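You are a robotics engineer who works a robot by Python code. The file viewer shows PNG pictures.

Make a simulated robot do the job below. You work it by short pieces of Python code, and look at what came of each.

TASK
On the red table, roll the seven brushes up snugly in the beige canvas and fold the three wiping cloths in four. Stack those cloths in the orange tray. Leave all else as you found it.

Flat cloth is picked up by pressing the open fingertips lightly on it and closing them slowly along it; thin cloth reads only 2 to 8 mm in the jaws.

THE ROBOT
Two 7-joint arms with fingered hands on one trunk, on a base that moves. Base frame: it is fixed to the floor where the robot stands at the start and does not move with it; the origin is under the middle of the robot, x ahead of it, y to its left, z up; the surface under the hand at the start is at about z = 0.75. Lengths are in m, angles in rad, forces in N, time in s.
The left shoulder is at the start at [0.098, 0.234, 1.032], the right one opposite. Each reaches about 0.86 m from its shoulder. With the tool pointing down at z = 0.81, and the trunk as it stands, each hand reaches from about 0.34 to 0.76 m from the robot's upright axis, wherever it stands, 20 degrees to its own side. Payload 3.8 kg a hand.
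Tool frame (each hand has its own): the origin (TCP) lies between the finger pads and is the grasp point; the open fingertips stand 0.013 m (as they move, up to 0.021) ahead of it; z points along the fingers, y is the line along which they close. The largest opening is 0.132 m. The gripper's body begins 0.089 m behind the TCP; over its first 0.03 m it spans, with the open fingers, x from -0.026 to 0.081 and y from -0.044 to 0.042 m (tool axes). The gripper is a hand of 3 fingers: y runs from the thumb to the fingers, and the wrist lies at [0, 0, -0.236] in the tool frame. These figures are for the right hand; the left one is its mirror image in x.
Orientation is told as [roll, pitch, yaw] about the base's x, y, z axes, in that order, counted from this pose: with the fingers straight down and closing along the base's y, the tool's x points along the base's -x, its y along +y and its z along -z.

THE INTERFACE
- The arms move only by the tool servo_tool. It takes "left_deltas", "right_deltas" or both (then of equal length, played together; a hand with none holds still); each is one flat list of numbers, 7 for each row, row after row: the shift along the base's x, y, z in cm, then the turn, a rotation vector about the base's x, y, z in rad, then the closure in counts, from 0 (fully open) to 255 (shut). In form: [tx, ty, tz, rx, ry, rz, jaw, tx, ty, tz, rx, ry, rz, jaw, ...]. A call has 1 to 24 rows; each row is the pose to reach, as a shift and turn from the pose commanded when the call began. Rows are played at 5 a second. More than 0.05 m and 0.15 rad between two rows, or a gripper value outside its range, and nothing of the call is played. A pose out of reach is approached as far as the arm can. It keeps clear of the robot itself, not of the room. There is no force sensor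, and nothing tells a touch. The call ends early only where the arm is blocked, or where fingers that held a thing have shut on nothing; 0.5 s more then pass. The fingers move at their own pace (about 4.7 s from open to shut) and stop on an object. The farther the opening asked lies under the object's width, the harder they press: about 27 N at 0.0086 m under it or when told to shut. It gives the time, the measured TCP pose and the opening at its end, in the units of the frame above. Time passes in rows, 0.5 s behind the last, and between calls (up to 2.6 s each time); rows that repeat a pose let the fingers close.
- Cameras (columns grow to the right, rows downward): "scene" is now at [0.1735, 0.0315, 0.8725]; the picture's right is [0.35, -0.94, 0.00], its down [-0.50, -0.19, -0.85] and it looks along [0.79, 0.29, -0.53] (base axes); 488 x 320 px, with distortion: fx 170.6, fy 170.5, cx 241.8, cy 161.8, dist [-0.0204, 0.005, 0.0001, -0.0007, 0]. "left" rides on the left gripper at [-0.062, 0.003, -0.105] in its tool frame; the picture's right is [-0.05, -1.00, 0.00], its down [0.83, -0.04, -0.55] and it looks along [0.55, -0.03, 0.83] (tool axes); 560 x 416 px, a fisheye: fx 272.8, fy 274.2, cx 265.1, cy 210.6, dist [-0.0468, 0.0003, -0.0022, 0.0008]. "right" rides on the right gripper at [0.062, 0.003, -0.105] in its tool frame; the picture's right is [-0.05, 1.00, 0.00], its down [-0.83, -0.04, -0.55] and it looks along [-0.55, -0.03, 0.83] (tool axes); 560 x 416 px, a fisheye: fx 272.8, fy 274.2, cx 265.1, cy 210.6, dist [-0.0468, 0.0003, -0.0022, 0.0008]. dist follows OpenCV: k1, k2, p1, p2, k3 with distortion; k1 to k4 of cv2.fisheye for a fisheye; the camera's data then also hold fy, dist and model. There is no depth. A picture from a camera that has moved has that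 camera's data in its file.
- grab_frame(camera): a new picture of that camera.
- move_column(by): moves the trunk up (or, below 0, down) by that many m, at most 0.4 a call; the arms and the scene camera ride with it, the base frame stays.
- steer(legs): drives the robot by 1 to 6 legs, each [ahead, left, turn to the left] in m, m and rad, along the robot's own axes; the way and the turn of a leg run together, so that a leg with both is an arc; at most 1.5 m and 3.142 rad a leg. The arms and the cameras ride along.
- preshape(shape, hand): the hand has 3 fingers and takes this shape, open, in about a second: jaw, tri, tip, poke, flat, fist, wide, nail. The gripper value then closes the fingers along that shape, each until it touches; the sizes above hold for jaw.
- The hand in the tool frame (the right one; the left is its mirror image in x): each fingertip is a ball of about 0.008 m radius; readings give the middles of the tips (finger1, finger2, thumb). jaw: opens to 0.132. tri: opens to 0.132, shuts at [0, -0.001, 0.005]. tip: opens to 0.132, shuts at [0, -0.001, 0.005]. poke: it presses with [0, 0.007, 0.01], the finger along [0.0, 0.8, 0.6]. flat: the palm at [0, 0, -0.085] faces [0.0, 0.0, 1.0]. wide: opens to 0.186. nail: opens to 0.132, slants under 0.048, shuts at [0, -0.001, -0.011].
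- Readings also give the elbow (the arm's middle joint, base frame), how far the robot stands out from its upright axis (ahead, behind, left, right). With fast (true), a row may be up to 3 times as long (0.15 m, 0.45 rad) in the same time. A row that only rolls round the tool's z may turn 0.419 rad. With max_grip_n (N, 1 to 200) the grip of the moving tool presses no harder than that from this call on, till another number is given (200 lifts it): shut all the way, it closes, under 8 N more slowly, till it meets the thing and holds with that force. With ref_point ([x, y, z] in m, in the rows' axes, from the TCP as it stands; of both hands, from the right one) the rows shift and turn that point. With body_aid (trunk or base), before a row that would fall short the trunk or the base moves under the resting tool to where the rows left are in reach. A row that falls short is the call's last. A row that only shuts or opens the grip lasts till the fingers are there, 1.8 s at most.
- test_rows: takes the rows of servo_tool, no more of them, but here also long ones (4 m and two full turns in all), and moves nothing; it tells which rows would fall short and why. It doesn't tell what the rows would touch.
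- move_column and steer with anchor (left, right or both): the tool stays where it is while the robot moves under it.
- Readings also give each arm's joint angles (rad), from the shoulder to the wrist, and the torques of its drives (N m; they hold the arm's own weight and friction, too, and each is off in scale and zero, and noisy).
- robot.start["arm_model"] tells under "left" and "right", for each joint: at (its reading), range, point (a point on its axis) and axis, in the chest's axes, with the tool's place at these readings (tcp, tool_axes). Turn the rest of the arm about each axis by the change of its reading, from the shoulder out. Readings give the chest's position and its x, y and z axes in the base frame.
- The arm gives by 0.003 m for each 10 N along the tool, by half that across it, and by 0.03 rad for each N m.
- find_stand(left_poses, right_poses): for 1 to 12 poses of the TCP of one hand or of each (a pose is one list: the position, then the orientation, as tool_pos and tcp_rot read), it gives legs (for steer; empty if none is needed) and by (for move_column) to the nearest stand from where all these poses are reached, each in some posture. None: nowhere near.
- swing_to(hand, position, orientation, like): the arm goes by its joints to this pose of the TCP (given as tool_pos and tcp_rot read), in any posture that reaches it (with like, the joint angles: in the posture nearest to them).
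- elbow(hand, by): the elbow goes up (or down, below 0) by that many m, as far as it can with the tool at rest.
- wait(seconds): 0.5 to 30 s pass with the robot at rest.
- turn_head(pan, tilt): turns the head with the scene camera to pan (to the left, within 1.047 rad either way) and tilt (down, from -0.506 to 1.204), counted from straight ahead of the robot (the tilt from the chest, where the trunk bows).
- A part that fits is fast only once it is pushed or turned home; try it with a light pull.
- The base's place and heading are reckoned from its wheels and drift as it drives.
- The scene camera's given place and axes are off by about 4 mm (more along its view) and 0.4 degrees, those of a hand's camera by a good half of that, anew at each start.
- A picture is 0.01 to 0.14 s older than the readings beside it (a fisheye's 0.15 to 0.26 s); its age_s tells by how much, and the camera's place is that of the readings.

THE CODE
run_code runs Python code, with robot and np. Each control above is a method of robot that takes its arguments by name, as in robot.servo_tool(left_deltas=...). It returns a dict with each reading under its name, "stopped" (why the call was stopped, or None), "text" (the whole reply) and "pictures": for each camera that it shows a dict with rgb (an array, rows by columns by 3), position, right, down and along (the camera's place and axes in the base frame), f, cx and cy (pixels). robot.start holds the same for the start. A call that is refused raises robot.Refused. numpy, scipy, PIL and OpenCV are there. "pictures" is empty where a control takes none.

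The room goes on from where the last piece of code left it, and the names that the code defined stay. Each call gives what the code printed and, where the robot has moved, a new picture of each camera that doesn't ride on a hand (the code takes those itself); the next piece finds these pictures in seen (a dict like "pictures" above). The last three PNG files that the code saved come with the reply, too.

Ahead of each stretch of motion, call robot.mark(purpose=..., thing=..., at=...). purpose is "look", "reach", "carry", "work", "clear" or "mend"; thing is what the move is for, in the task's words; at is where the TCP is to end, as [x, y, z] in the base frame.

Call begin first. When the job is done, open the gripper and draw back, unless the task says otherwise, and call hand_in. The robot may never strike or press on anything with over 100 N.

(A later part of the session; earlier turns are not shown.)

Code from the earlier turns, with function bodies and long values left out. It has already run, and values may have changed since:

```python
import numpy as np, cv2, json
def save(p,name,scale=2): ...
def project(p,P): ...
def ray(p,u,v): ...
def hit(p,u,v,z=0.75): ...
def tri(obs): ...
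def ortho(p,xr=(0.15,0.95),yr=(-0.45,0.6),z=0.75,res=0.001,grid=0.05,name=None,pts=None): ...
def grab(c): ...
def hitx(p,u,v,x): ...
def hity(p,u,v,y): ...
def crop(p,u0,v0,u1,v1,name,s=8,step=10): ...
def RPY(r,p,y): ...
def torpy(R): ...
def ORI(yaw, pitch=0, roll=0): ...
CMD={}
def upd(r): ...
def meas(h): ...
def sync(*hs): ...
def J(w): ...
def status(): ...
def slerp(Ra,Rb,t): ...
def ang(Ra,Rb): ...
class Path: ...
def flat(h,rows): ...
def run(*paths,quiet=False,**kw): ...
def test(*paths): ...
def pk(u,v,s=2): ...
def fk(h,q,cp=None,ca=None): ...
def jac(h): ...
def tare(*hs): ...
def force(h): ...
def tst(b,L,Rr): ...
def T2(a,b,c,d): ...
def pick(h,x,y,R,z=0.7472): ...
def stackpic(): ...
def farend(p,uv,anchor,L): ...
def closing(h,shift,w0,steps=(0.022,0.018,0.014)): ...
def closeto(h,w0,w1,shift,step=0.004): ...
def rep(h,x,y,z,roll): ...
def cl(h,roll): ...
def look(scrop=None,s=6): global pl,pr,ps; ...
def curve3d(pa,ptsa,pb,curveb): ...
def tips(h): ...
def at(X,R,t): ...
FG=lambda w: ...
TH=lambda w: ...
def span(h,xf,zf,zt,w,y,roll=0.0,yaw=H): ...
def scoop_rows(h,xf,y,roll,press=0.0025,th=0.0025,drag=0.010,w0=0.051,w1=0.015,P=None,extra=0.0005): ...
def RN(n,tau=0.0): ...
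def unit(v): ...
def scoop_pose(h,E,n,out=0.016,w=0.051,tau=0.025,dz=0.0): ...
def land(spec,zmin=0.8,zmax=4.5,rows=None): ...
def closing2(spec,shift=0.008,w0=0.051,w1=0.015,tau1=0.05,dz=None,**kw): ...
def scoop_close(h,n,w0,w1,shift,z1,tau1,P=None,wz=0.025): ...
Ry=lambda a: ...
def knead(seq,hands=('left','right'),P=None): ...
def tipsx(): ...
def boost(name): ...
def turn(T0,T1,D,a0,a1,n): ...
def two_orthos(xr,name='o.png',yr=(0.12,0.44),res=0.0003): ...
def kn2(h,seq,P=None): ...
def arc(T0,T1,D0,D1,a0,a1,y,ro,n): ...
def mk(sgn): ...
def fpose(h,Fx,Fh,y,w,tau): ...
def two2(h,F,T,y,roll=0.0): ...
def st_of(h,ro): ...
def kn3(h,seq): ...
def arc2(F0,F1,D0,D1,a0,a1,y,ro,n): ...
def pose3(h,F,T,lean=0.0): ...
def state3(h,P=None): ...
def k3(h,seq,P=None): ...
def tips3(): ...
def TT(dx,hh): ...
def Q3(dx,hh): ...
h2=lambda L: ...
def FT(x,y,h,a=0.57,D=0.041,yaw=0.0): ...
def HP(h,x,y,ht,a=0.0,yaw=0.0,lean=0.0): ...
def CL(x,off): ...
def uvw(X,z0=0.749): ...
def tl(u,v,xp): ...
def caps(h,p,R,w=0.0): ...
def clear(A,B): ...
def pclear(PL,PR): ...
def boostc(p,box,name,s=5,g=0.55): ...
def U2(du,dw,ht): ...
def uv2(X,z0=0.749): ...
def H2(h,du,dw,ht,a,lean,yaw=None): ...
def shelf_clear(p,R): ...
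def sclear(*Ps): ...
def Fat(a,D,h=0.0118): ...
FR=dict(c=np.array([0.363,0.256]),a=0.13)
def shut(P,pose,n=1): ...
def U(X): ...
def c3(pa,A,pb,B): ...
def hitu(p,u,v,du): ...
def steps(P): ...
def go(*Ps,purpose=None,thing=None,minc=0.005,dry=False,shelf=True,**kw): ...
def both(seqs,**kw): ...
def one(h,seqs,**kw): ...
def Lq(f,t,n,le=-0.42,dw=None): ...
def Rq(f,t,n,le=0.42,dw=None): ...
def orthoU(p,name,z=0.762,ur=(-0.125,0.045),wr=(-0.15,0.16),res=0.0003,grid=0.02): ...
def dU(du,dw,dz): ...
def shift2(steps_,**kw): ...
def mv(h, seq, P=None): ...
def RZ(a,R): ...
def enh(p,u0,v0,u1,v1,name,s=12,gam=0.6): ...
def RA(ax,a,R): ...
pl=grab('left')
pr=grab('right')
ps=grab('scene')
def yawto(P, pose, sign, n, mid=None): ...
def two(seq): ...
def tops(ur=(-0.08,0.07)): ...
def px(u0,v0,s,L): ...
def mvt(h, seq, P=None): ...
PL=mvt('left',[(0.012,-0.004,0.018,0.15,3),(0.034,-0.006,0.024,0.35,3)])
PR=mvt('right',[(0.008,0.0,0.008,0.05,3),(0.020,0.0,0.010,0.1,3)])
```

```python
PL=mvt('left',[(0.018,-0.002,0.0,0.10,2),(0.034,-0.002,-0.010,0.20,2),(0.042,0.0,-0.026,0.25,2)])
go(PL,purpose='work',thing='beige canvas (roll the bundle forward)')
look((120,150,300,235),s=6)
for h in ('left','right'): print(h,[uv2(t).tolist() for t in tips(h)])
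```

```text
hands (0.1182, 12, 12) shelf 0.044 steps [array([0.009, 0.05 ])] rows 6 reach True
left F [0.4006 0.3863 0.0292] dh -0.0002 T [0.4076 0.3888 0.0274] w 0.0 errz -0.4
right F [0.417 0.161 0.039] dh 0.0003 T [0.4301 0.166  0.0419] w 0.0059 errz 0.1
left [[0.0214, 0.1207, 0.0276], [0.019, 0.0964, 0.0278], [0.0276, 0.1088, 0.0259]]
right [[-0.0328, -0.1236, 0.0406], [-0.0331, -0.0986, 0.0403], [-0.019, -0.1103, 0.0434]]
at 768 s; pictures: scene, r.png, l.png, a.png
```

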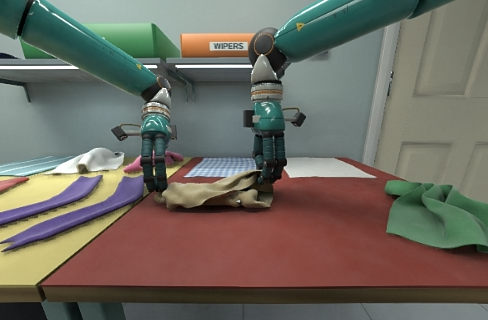

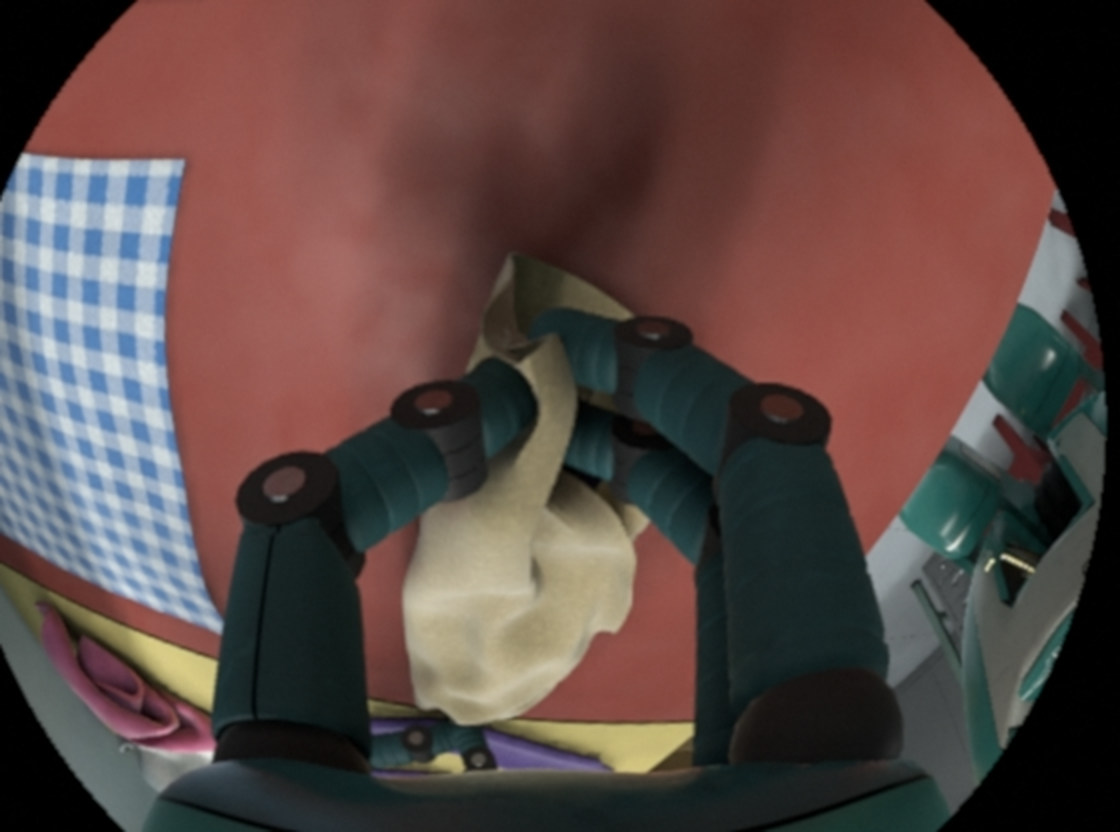

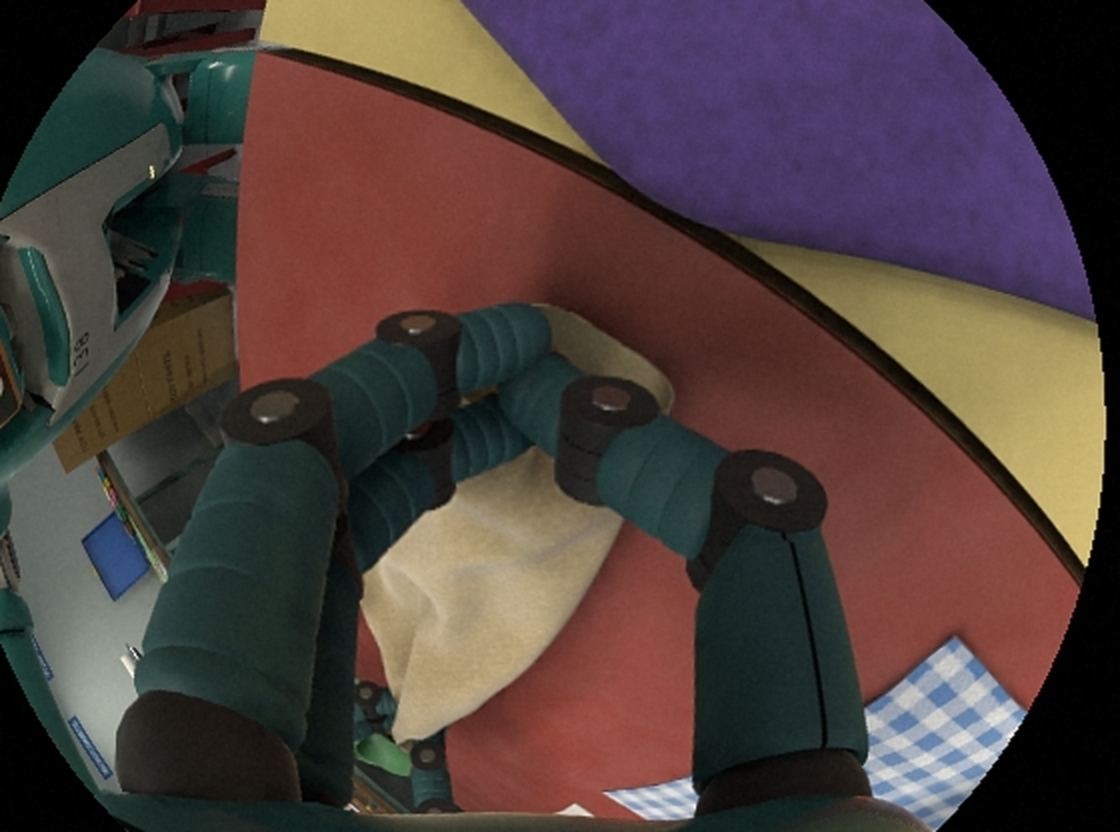

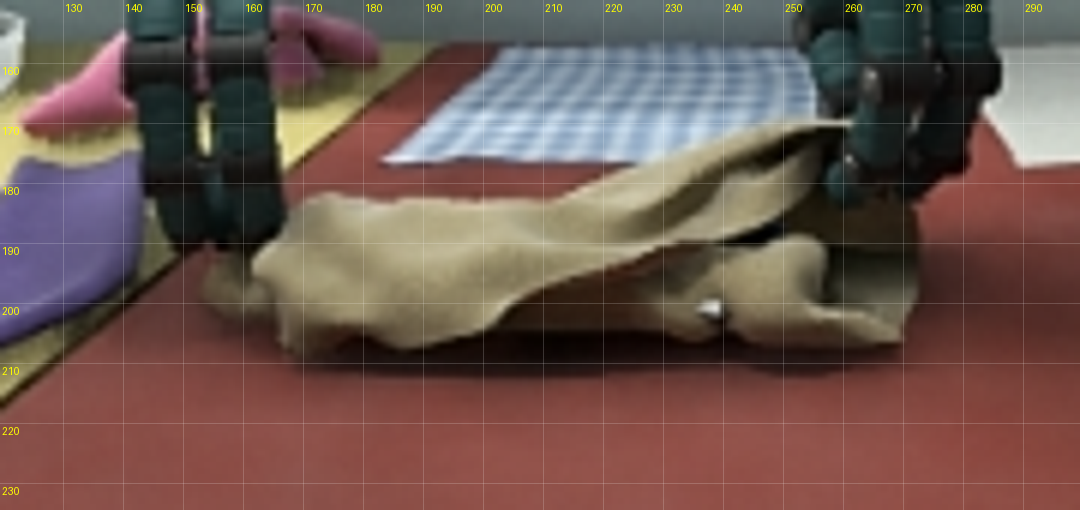

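```python
ortho(pl,xr=(0.30,0.48),yr=(0.12,0.42),z=0.763,res=0.0003,grid=0.02,name='l.png')
ortho(pr,xr=(0.30,0.48),yr=(0.12,0.42),z=0.763,res=0.0003,grid=0.02,name='r.png')
enh(ps,140,165,280,222,'a.png',s=8)
for nm,u,v in [('left inner bottom corner',153,199),('inner foot',210,204.5),('shadow',210,211),('right bulge foot',252,207),('fold tip',269.5,205),('tail',185,208),('ferrule',238,201)]:
    print(nm,[hit(ps,u+1.0,v,z).round(3).tolist() for z in (0.751,0.760)])
```

```text
left inner bottom corner [[0.405, 0.395, 0.751], [0.387, 0.385, 0.76]]
inner foot [[0.382, 0.274, 0.751], [0.366, 0.271, 0.76]]
shadow [[0.359, 0.27, 0.751], [0.343, 0.267, 0.76]]
right bulge foot [[0.373, 0.194, 0.751], [0.357, 0.195, 0.76]]
fold tip [[0.38, 0.161, 0.751], [0.364, 0.164, 0.76]]
tail [[0.369, 0.318, 0.751], [0.353, 0.312, 0.76]]
ferrule [[0.397, 0.221, 0.751], [0.379, 0.22, 0.76]]
at 768 s; pictures: l.png, r.png, a.png
```

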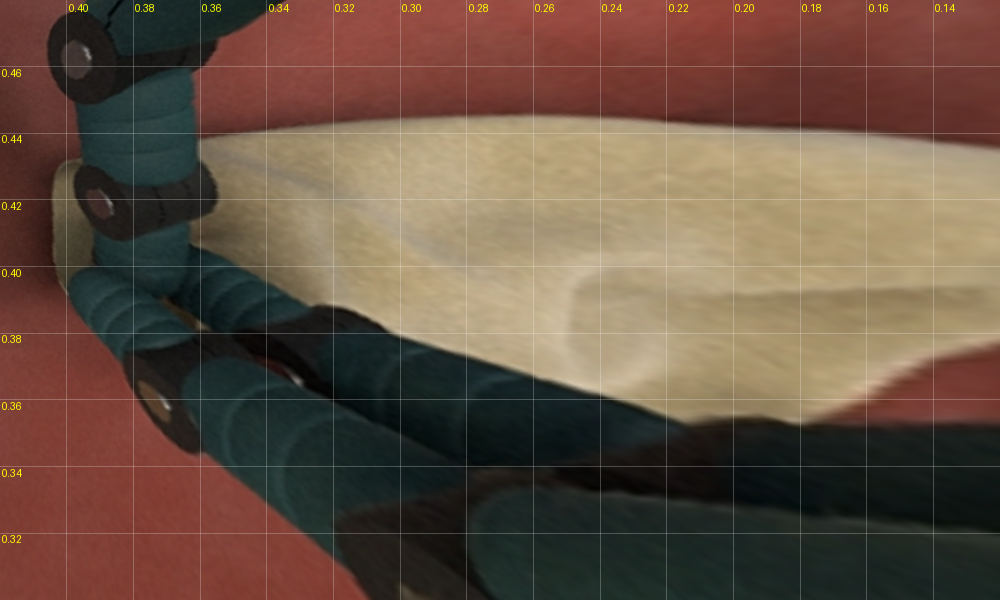

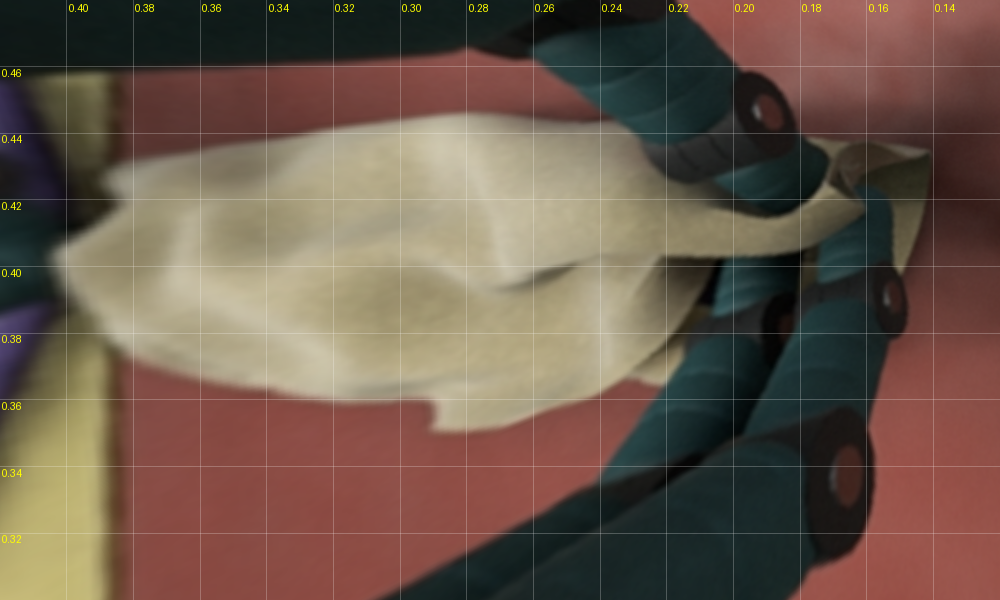

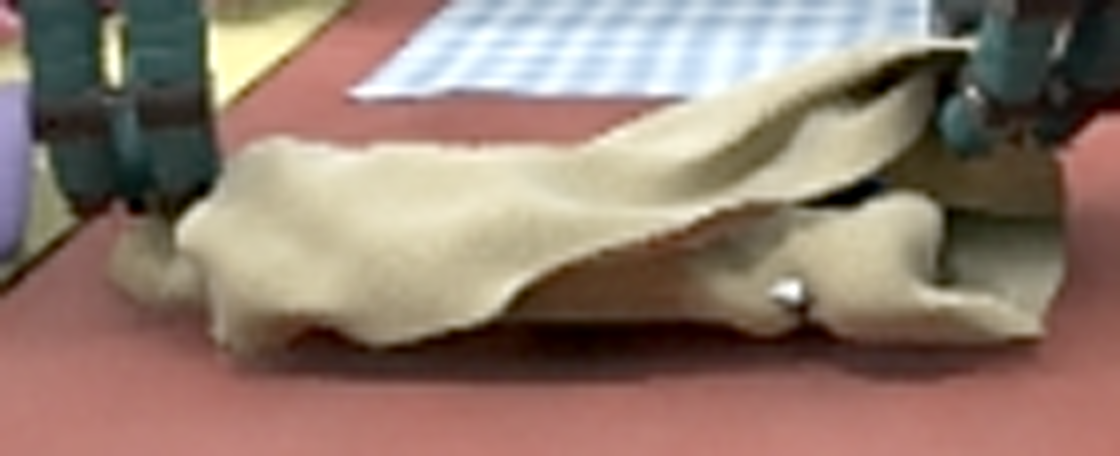

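```python
FR['c']=np.array([0.405,0.275]); FR['a']=0.0
P=Path('right'); p0=CMD['right'][0].copy(); Rr=CMD['right'][1].copy()
P.to(p0+[-0.014,-0.002,-0.004],RZ(-0.12,Rr),n=2)
P.to(p0+[-0.030,-0.002,-0.021],RA([0,1,0],-0.1,RZ(-0.25,Rr)),n=3)
go(P,purpose='work',thing='beige canvas (close the right end of the roll)')
look((120,150,300,235),s=6)
```

```text
hands (0.1498, 12, 12) shelf 0.1149 steps [array([0.008, 0.06 ])] rows 5 reach True
left F [0.4002 0.3866 0.0292] dh -0.0001 T [0.4072 0.3891 0.0274] w 0.0 errz -0.4
right F [0.3864 0.1605 0.0176] dh 0.0005 T [0.3999 0.1622 0.0219] w 0.0059 errz 0.5
at 770 s; pictures: scene, r.png, l.png, a.png
```

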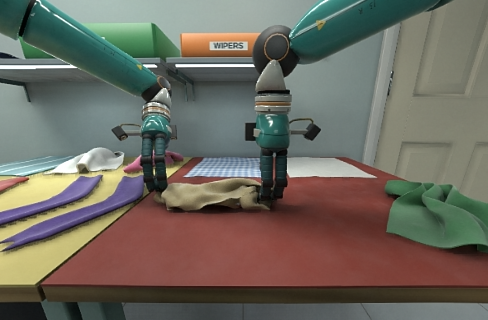

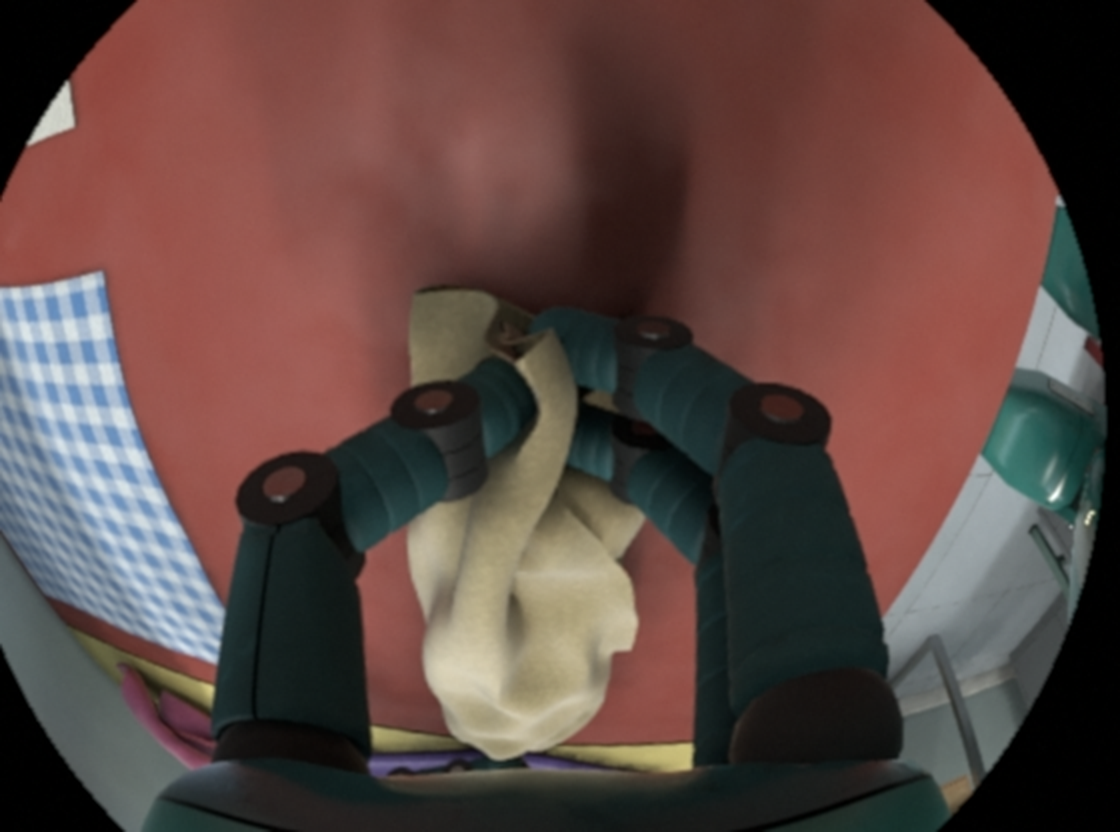

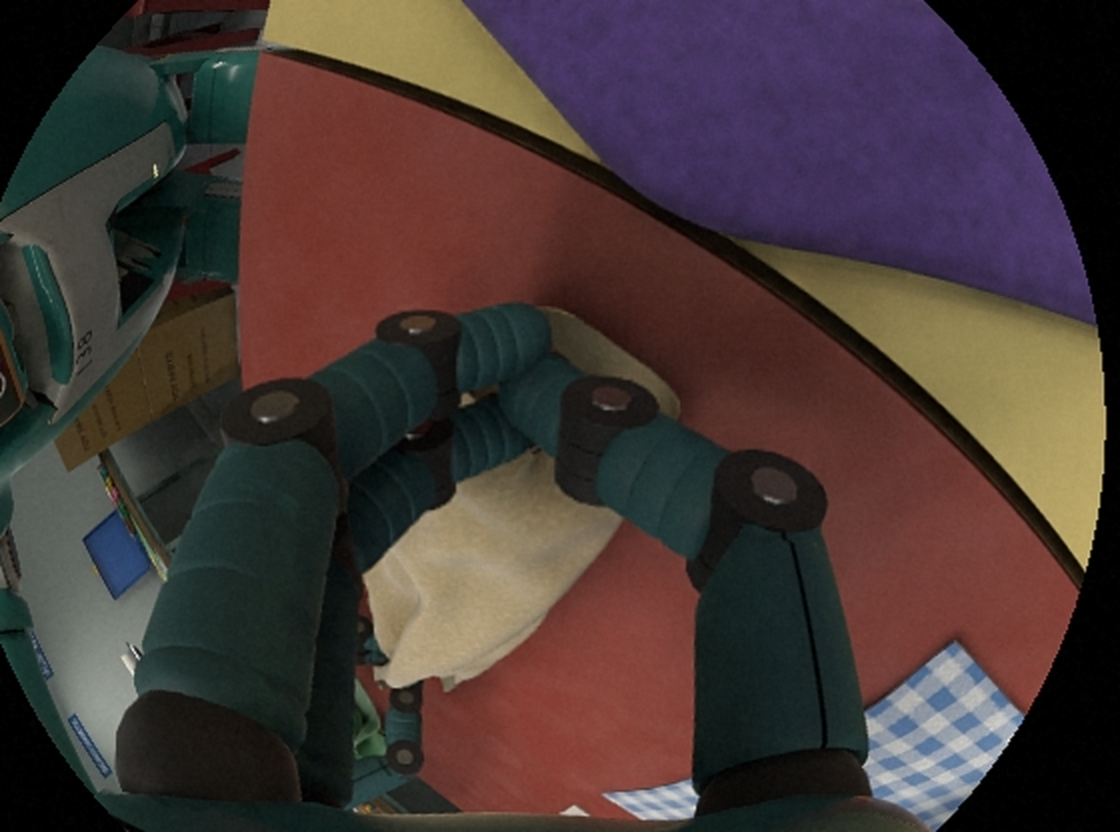

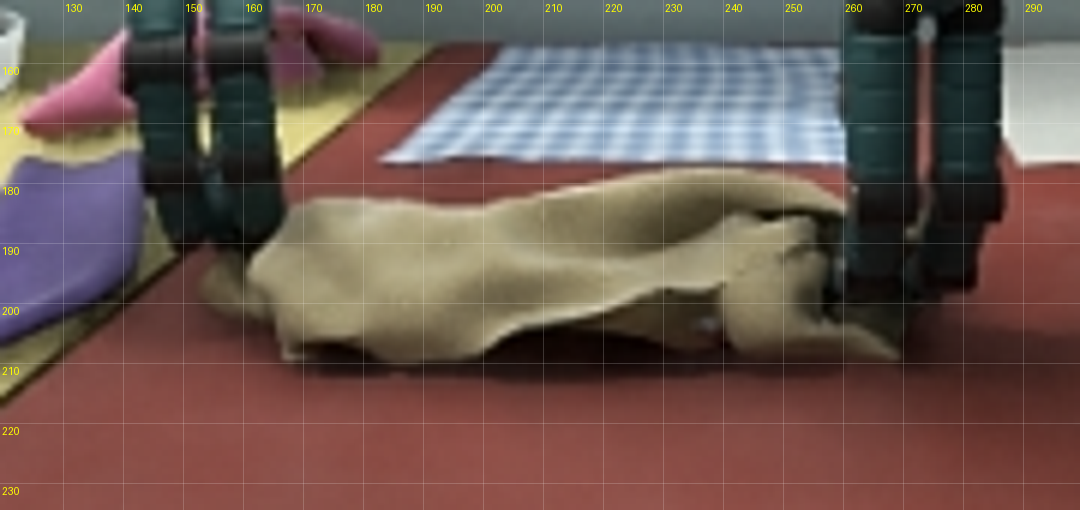

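```python
P=Path('right'); p0=CMD['right'][0].copy(); Rr=CMD['right'][1].copy()
P.to(p0+[0.018,0.002,0.022],n=2); P.to(p0+[0.045,0.006,0.018],n=2); P.to(p0+[0.064,0.008,-0.003],n=2)
P.to(p0+[0.066,0.008,-0.003],j=J(0.022),n=4)
P.to(p0+[0.060,-0.004,0.024],j=J(0.03),n=2); P.to(p0+[0.005,-0.004,0.040],j=J(0.04),n=3)
go(P,purpose='mend',thing='beige canvas (right end of the roll)')
look((120,150,300,235),s=6)
ortho(pr,xr=(0.33,0.50),yr=(0.12,0.34),z=0.762,res=0.00022,grid=0.02,name='l.png')
```

```text
hands (0.1301, 12, 12) shelf 0.0998 steps [array([0.019, 0.   ])] rows 15 reach True
left F [0.4004 0.3866 0.029 ] dh -0.0001 T [0.4073 0.3891 0.0272] w 0.0 errz -0.6
right F [0.3718 0.155  0.055 ] dh -0.0005 T [0.4286 0.1594 0.0594] w 0.04 errz 0.1
at 774 s; pictures: scene, r.png, a.png, l.png
```

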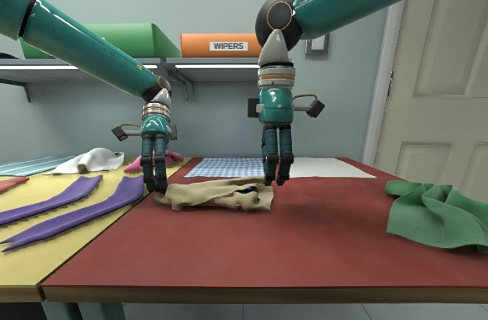

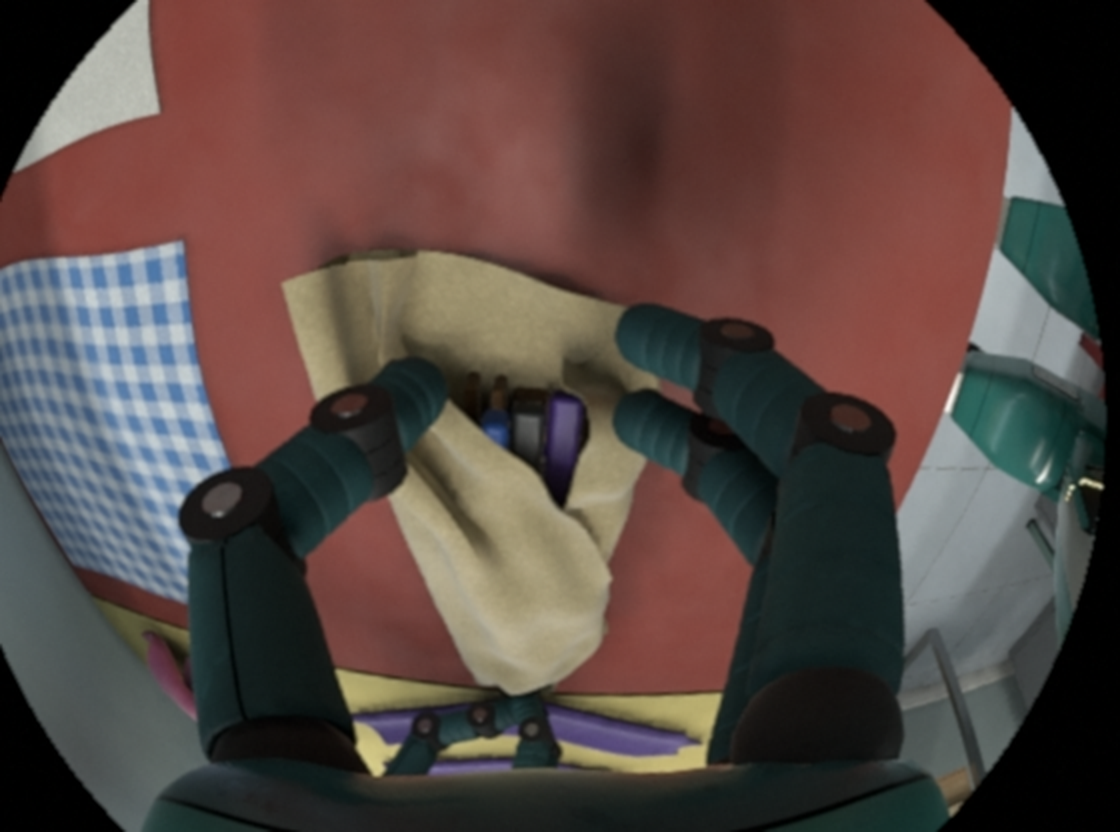

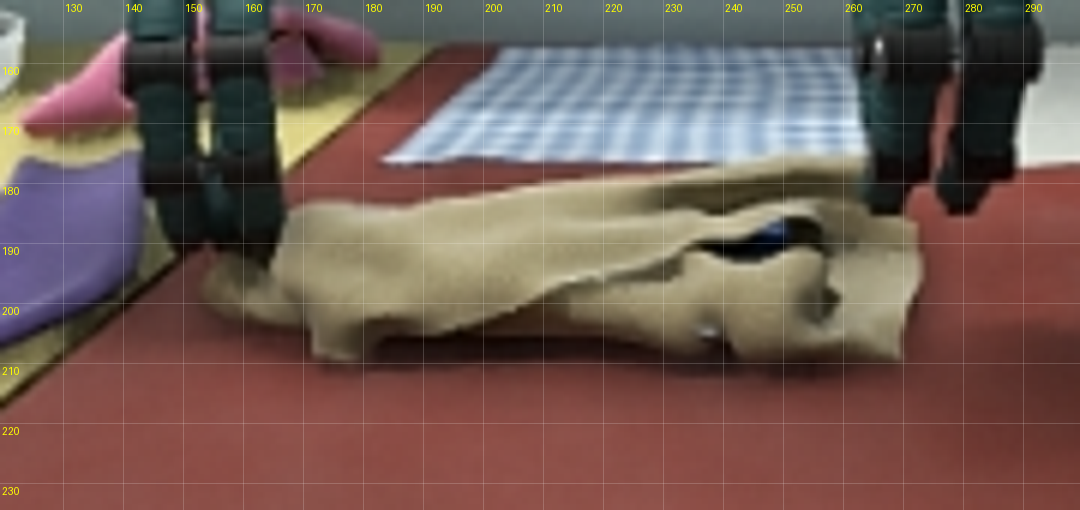

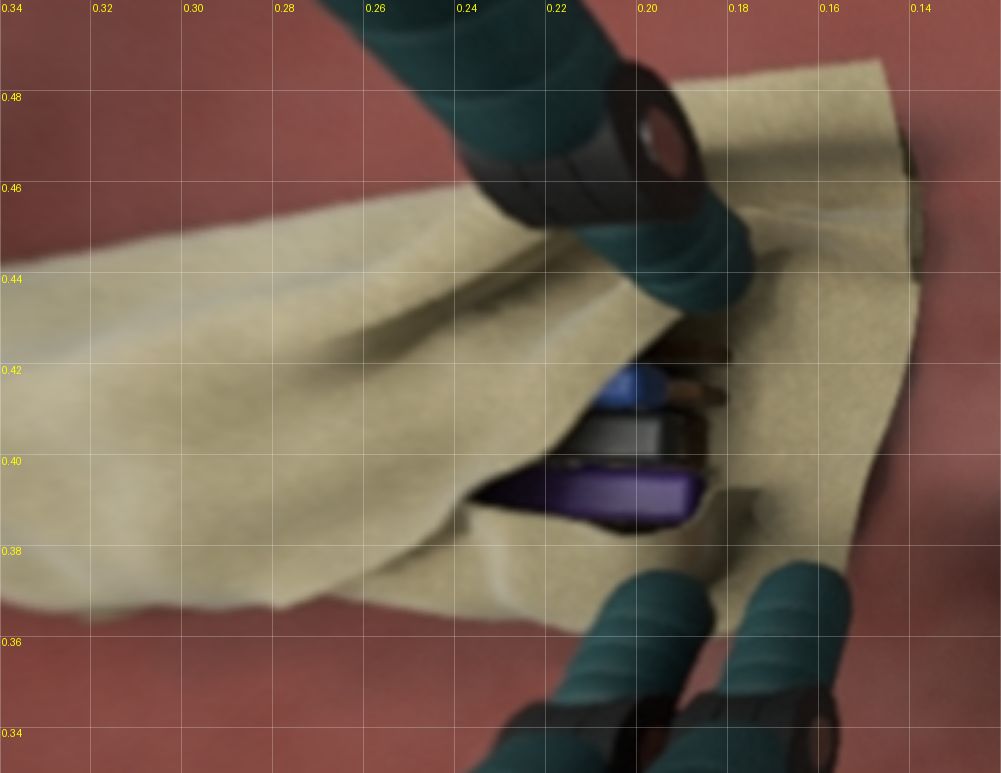

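```python
enh(pr,230,130,360,260,'r.png',s=8,gam=0.8)
enh(ps,225,175,285,215,'a.png',s=17)
for nm,u,v in [('corner',283,179),('c2',296,182),('fold vis',329,189),('edge',309,151),('purple end',283,196)]:
    print(nm,[hit(pr,u,v,z).round(4).tolist() for z in (0.754,0.762)])
for nm,u,v in [('fold tip',269.5,209),('fold',258,208.5),('corner',259,199)]:
    print(nm,[hit(ps,u+1.0,v,z).round(4).tolist() for z in (0.752,0.758)])
```

```text
corner [[0.3913, 0.1771, 0.754], [0.3914, 0.1731, 0.762]]
c2 [[0.3824, 0.179, 0.754], [0.383, 0.1748, 0.762]]
fold vis [[0.3591, 0.1831, 0.754], [0.3608, 0.1787, 0.762]]
edge [[0.3754, 0.1561, 0.754], [0.3763, 0.1531, 0.762]]
purple end [[0.3907, 0.1904, 0.754], [0.3909, 0.1857, 0.762]]
fold tip [[0.3641, 0.1632, 0.752], [0.3536, 0.1652, 0.758]]
fold [[0.3659, 0.1839, 0.752], [0.3554, 0.1851, 0.758]]
corner [[0.4036, 0.1782, 0.752], [0.3916, 0.1796, 0.758]]
at 774 s; pictures: r.png, a.png
```

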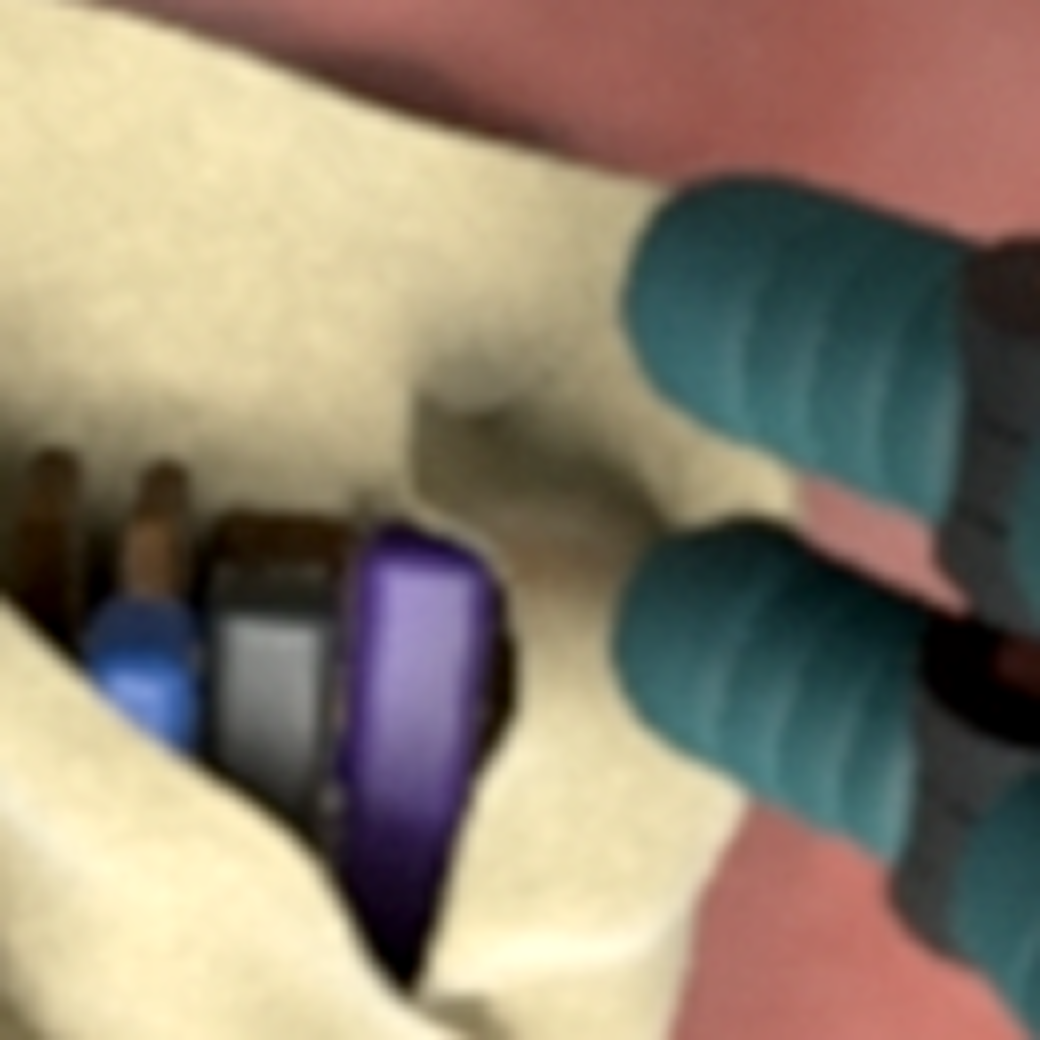

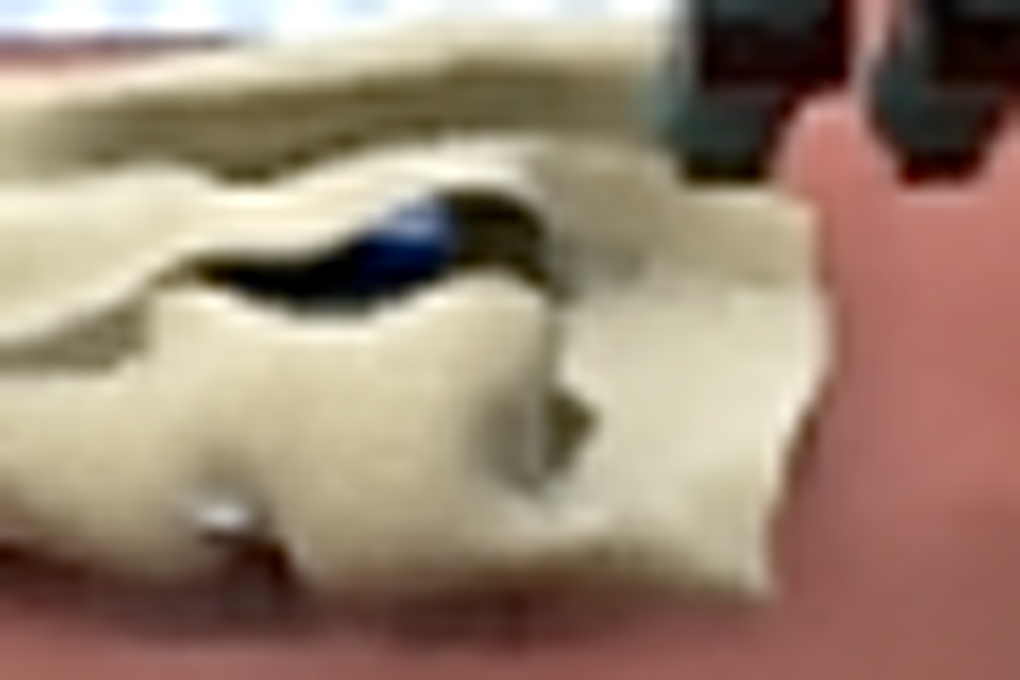

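```python
P=k3('right',[((0.344,0.170,0.030),(0.400,0.158,0.033),0.0,3),
              ((0.344,0.173,0.0050),(0.399,0.159,0.0070),0.0,3),
              ((0.368,0.167,0.0050),(0.399,0.159,0.0070),0.0,5)])
p=P.p.copy()
P.to(p+[0.004,-0.001,-0.0005],j=J(0.006),n=2); P.to(p+[0.004,-0.001,-0.0005],j=255,n=1); P.hold(2)
go(P,purpose='mend',thing='beige canvas (inner flap, right end)',max_grip_n=20)
look((200,160,300,225),s=10)
enh(pr,190,120,350,280,'l.png',s=6,gam=0.8)
```

```text
hands (0.1488, 2, 12) shelf 0.162 steps [array([0.013, 0.091])] rows 16 reach True
left F [0.4002 0.3866 0.0292] dh -0.0001 T [0.4072 0.3891 0.0274] w 0.0 errz -0.4
right F [0.3836 0.1635 0.008 ] dh 0.0001 T [0.3876 0.1633 0.0111] w 0.0002 errz 1.2
at 778 s; pictures: scene, r.png, a.png, l.png
```

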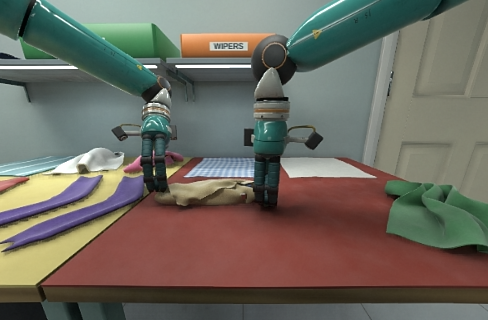

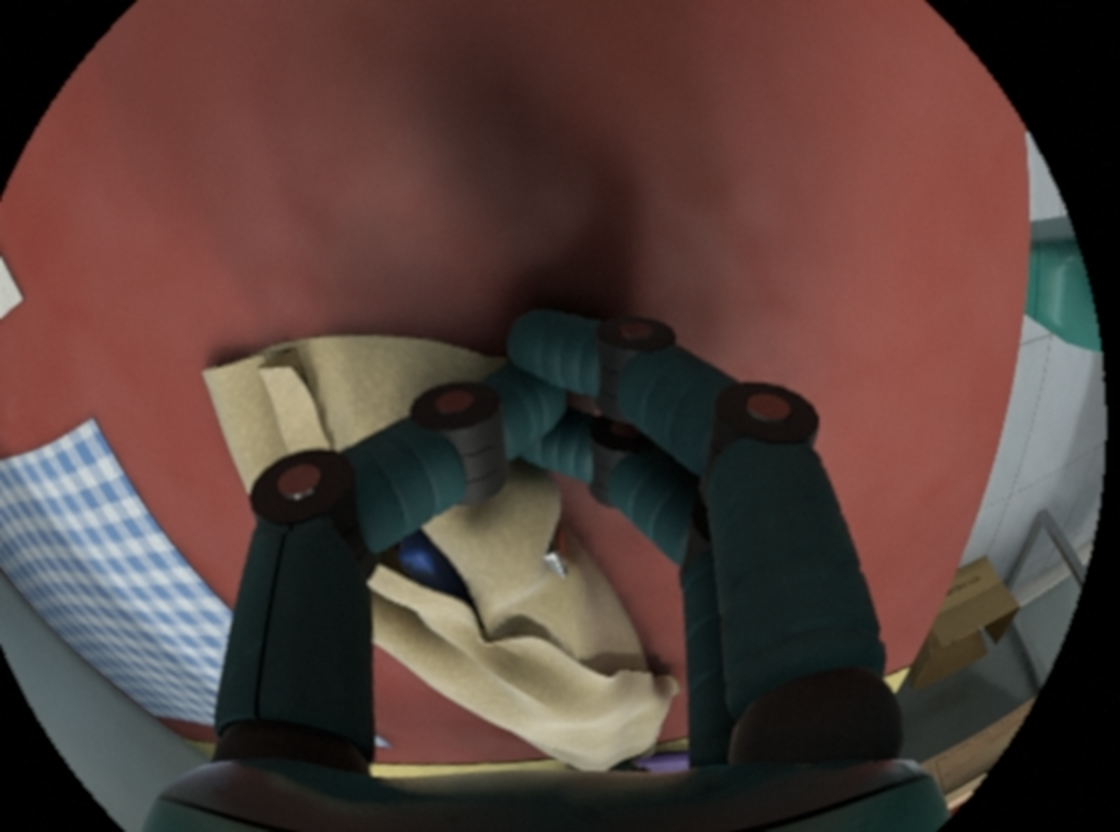

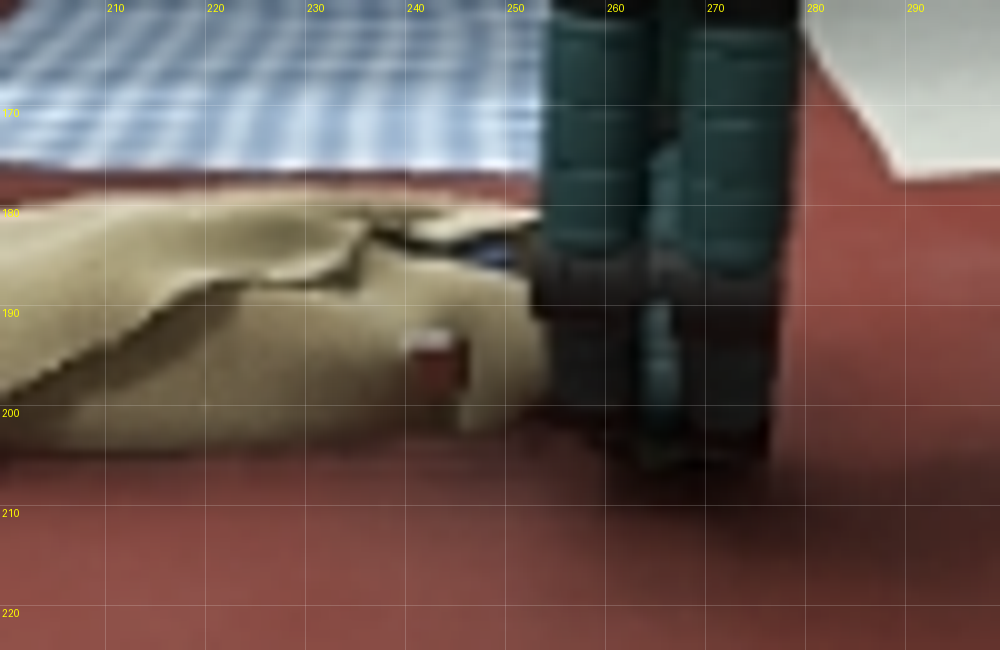

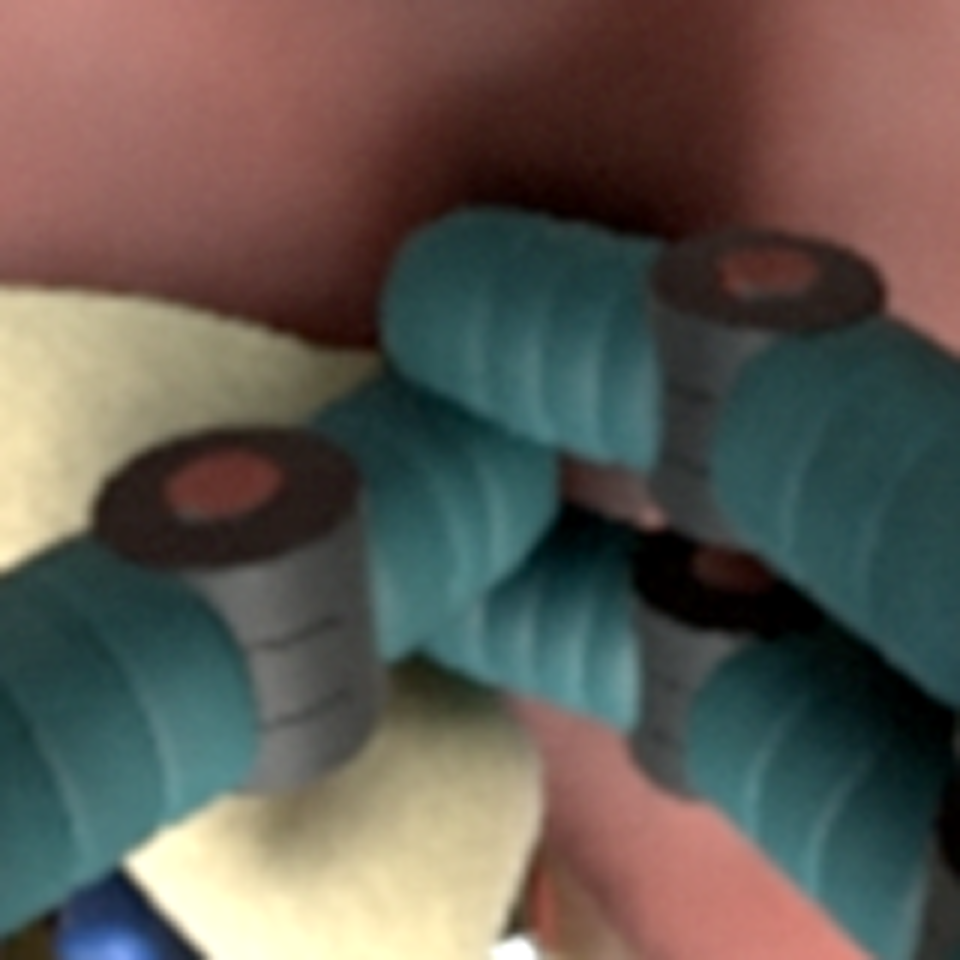

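```python
P=mv('right',[(0.0,-0.001,0.010,2),(0.002,-0.002,0.024,2)])
go(P,purpose='mend',thing='beige canvas (inner flap, right end)')
look((200,160,300,225),s=10)
ortho(pr,xr=(0.35,0.52),yr=(0.12,0.34),z=0.762,res=0.00022,grid=0.02,name='l.png')
```

```text
hands (0.1528, 1, 12) shelf 0.1574 steps [array([0.007, 0.   ])] rows 4 reach True
left F [0.4004 0.3866 0.0292] dh -0.0001 T [0.4074 0.3891 0.0274] w 0.0 errz -0.4
right F [0.3862 0.1613 0.0313] dh -0.002 T [0.3884 0.1617 0.0342] w 0.0 errz 0.2
at 779 s; pictures: scene, r.png, a.png, l.png
```

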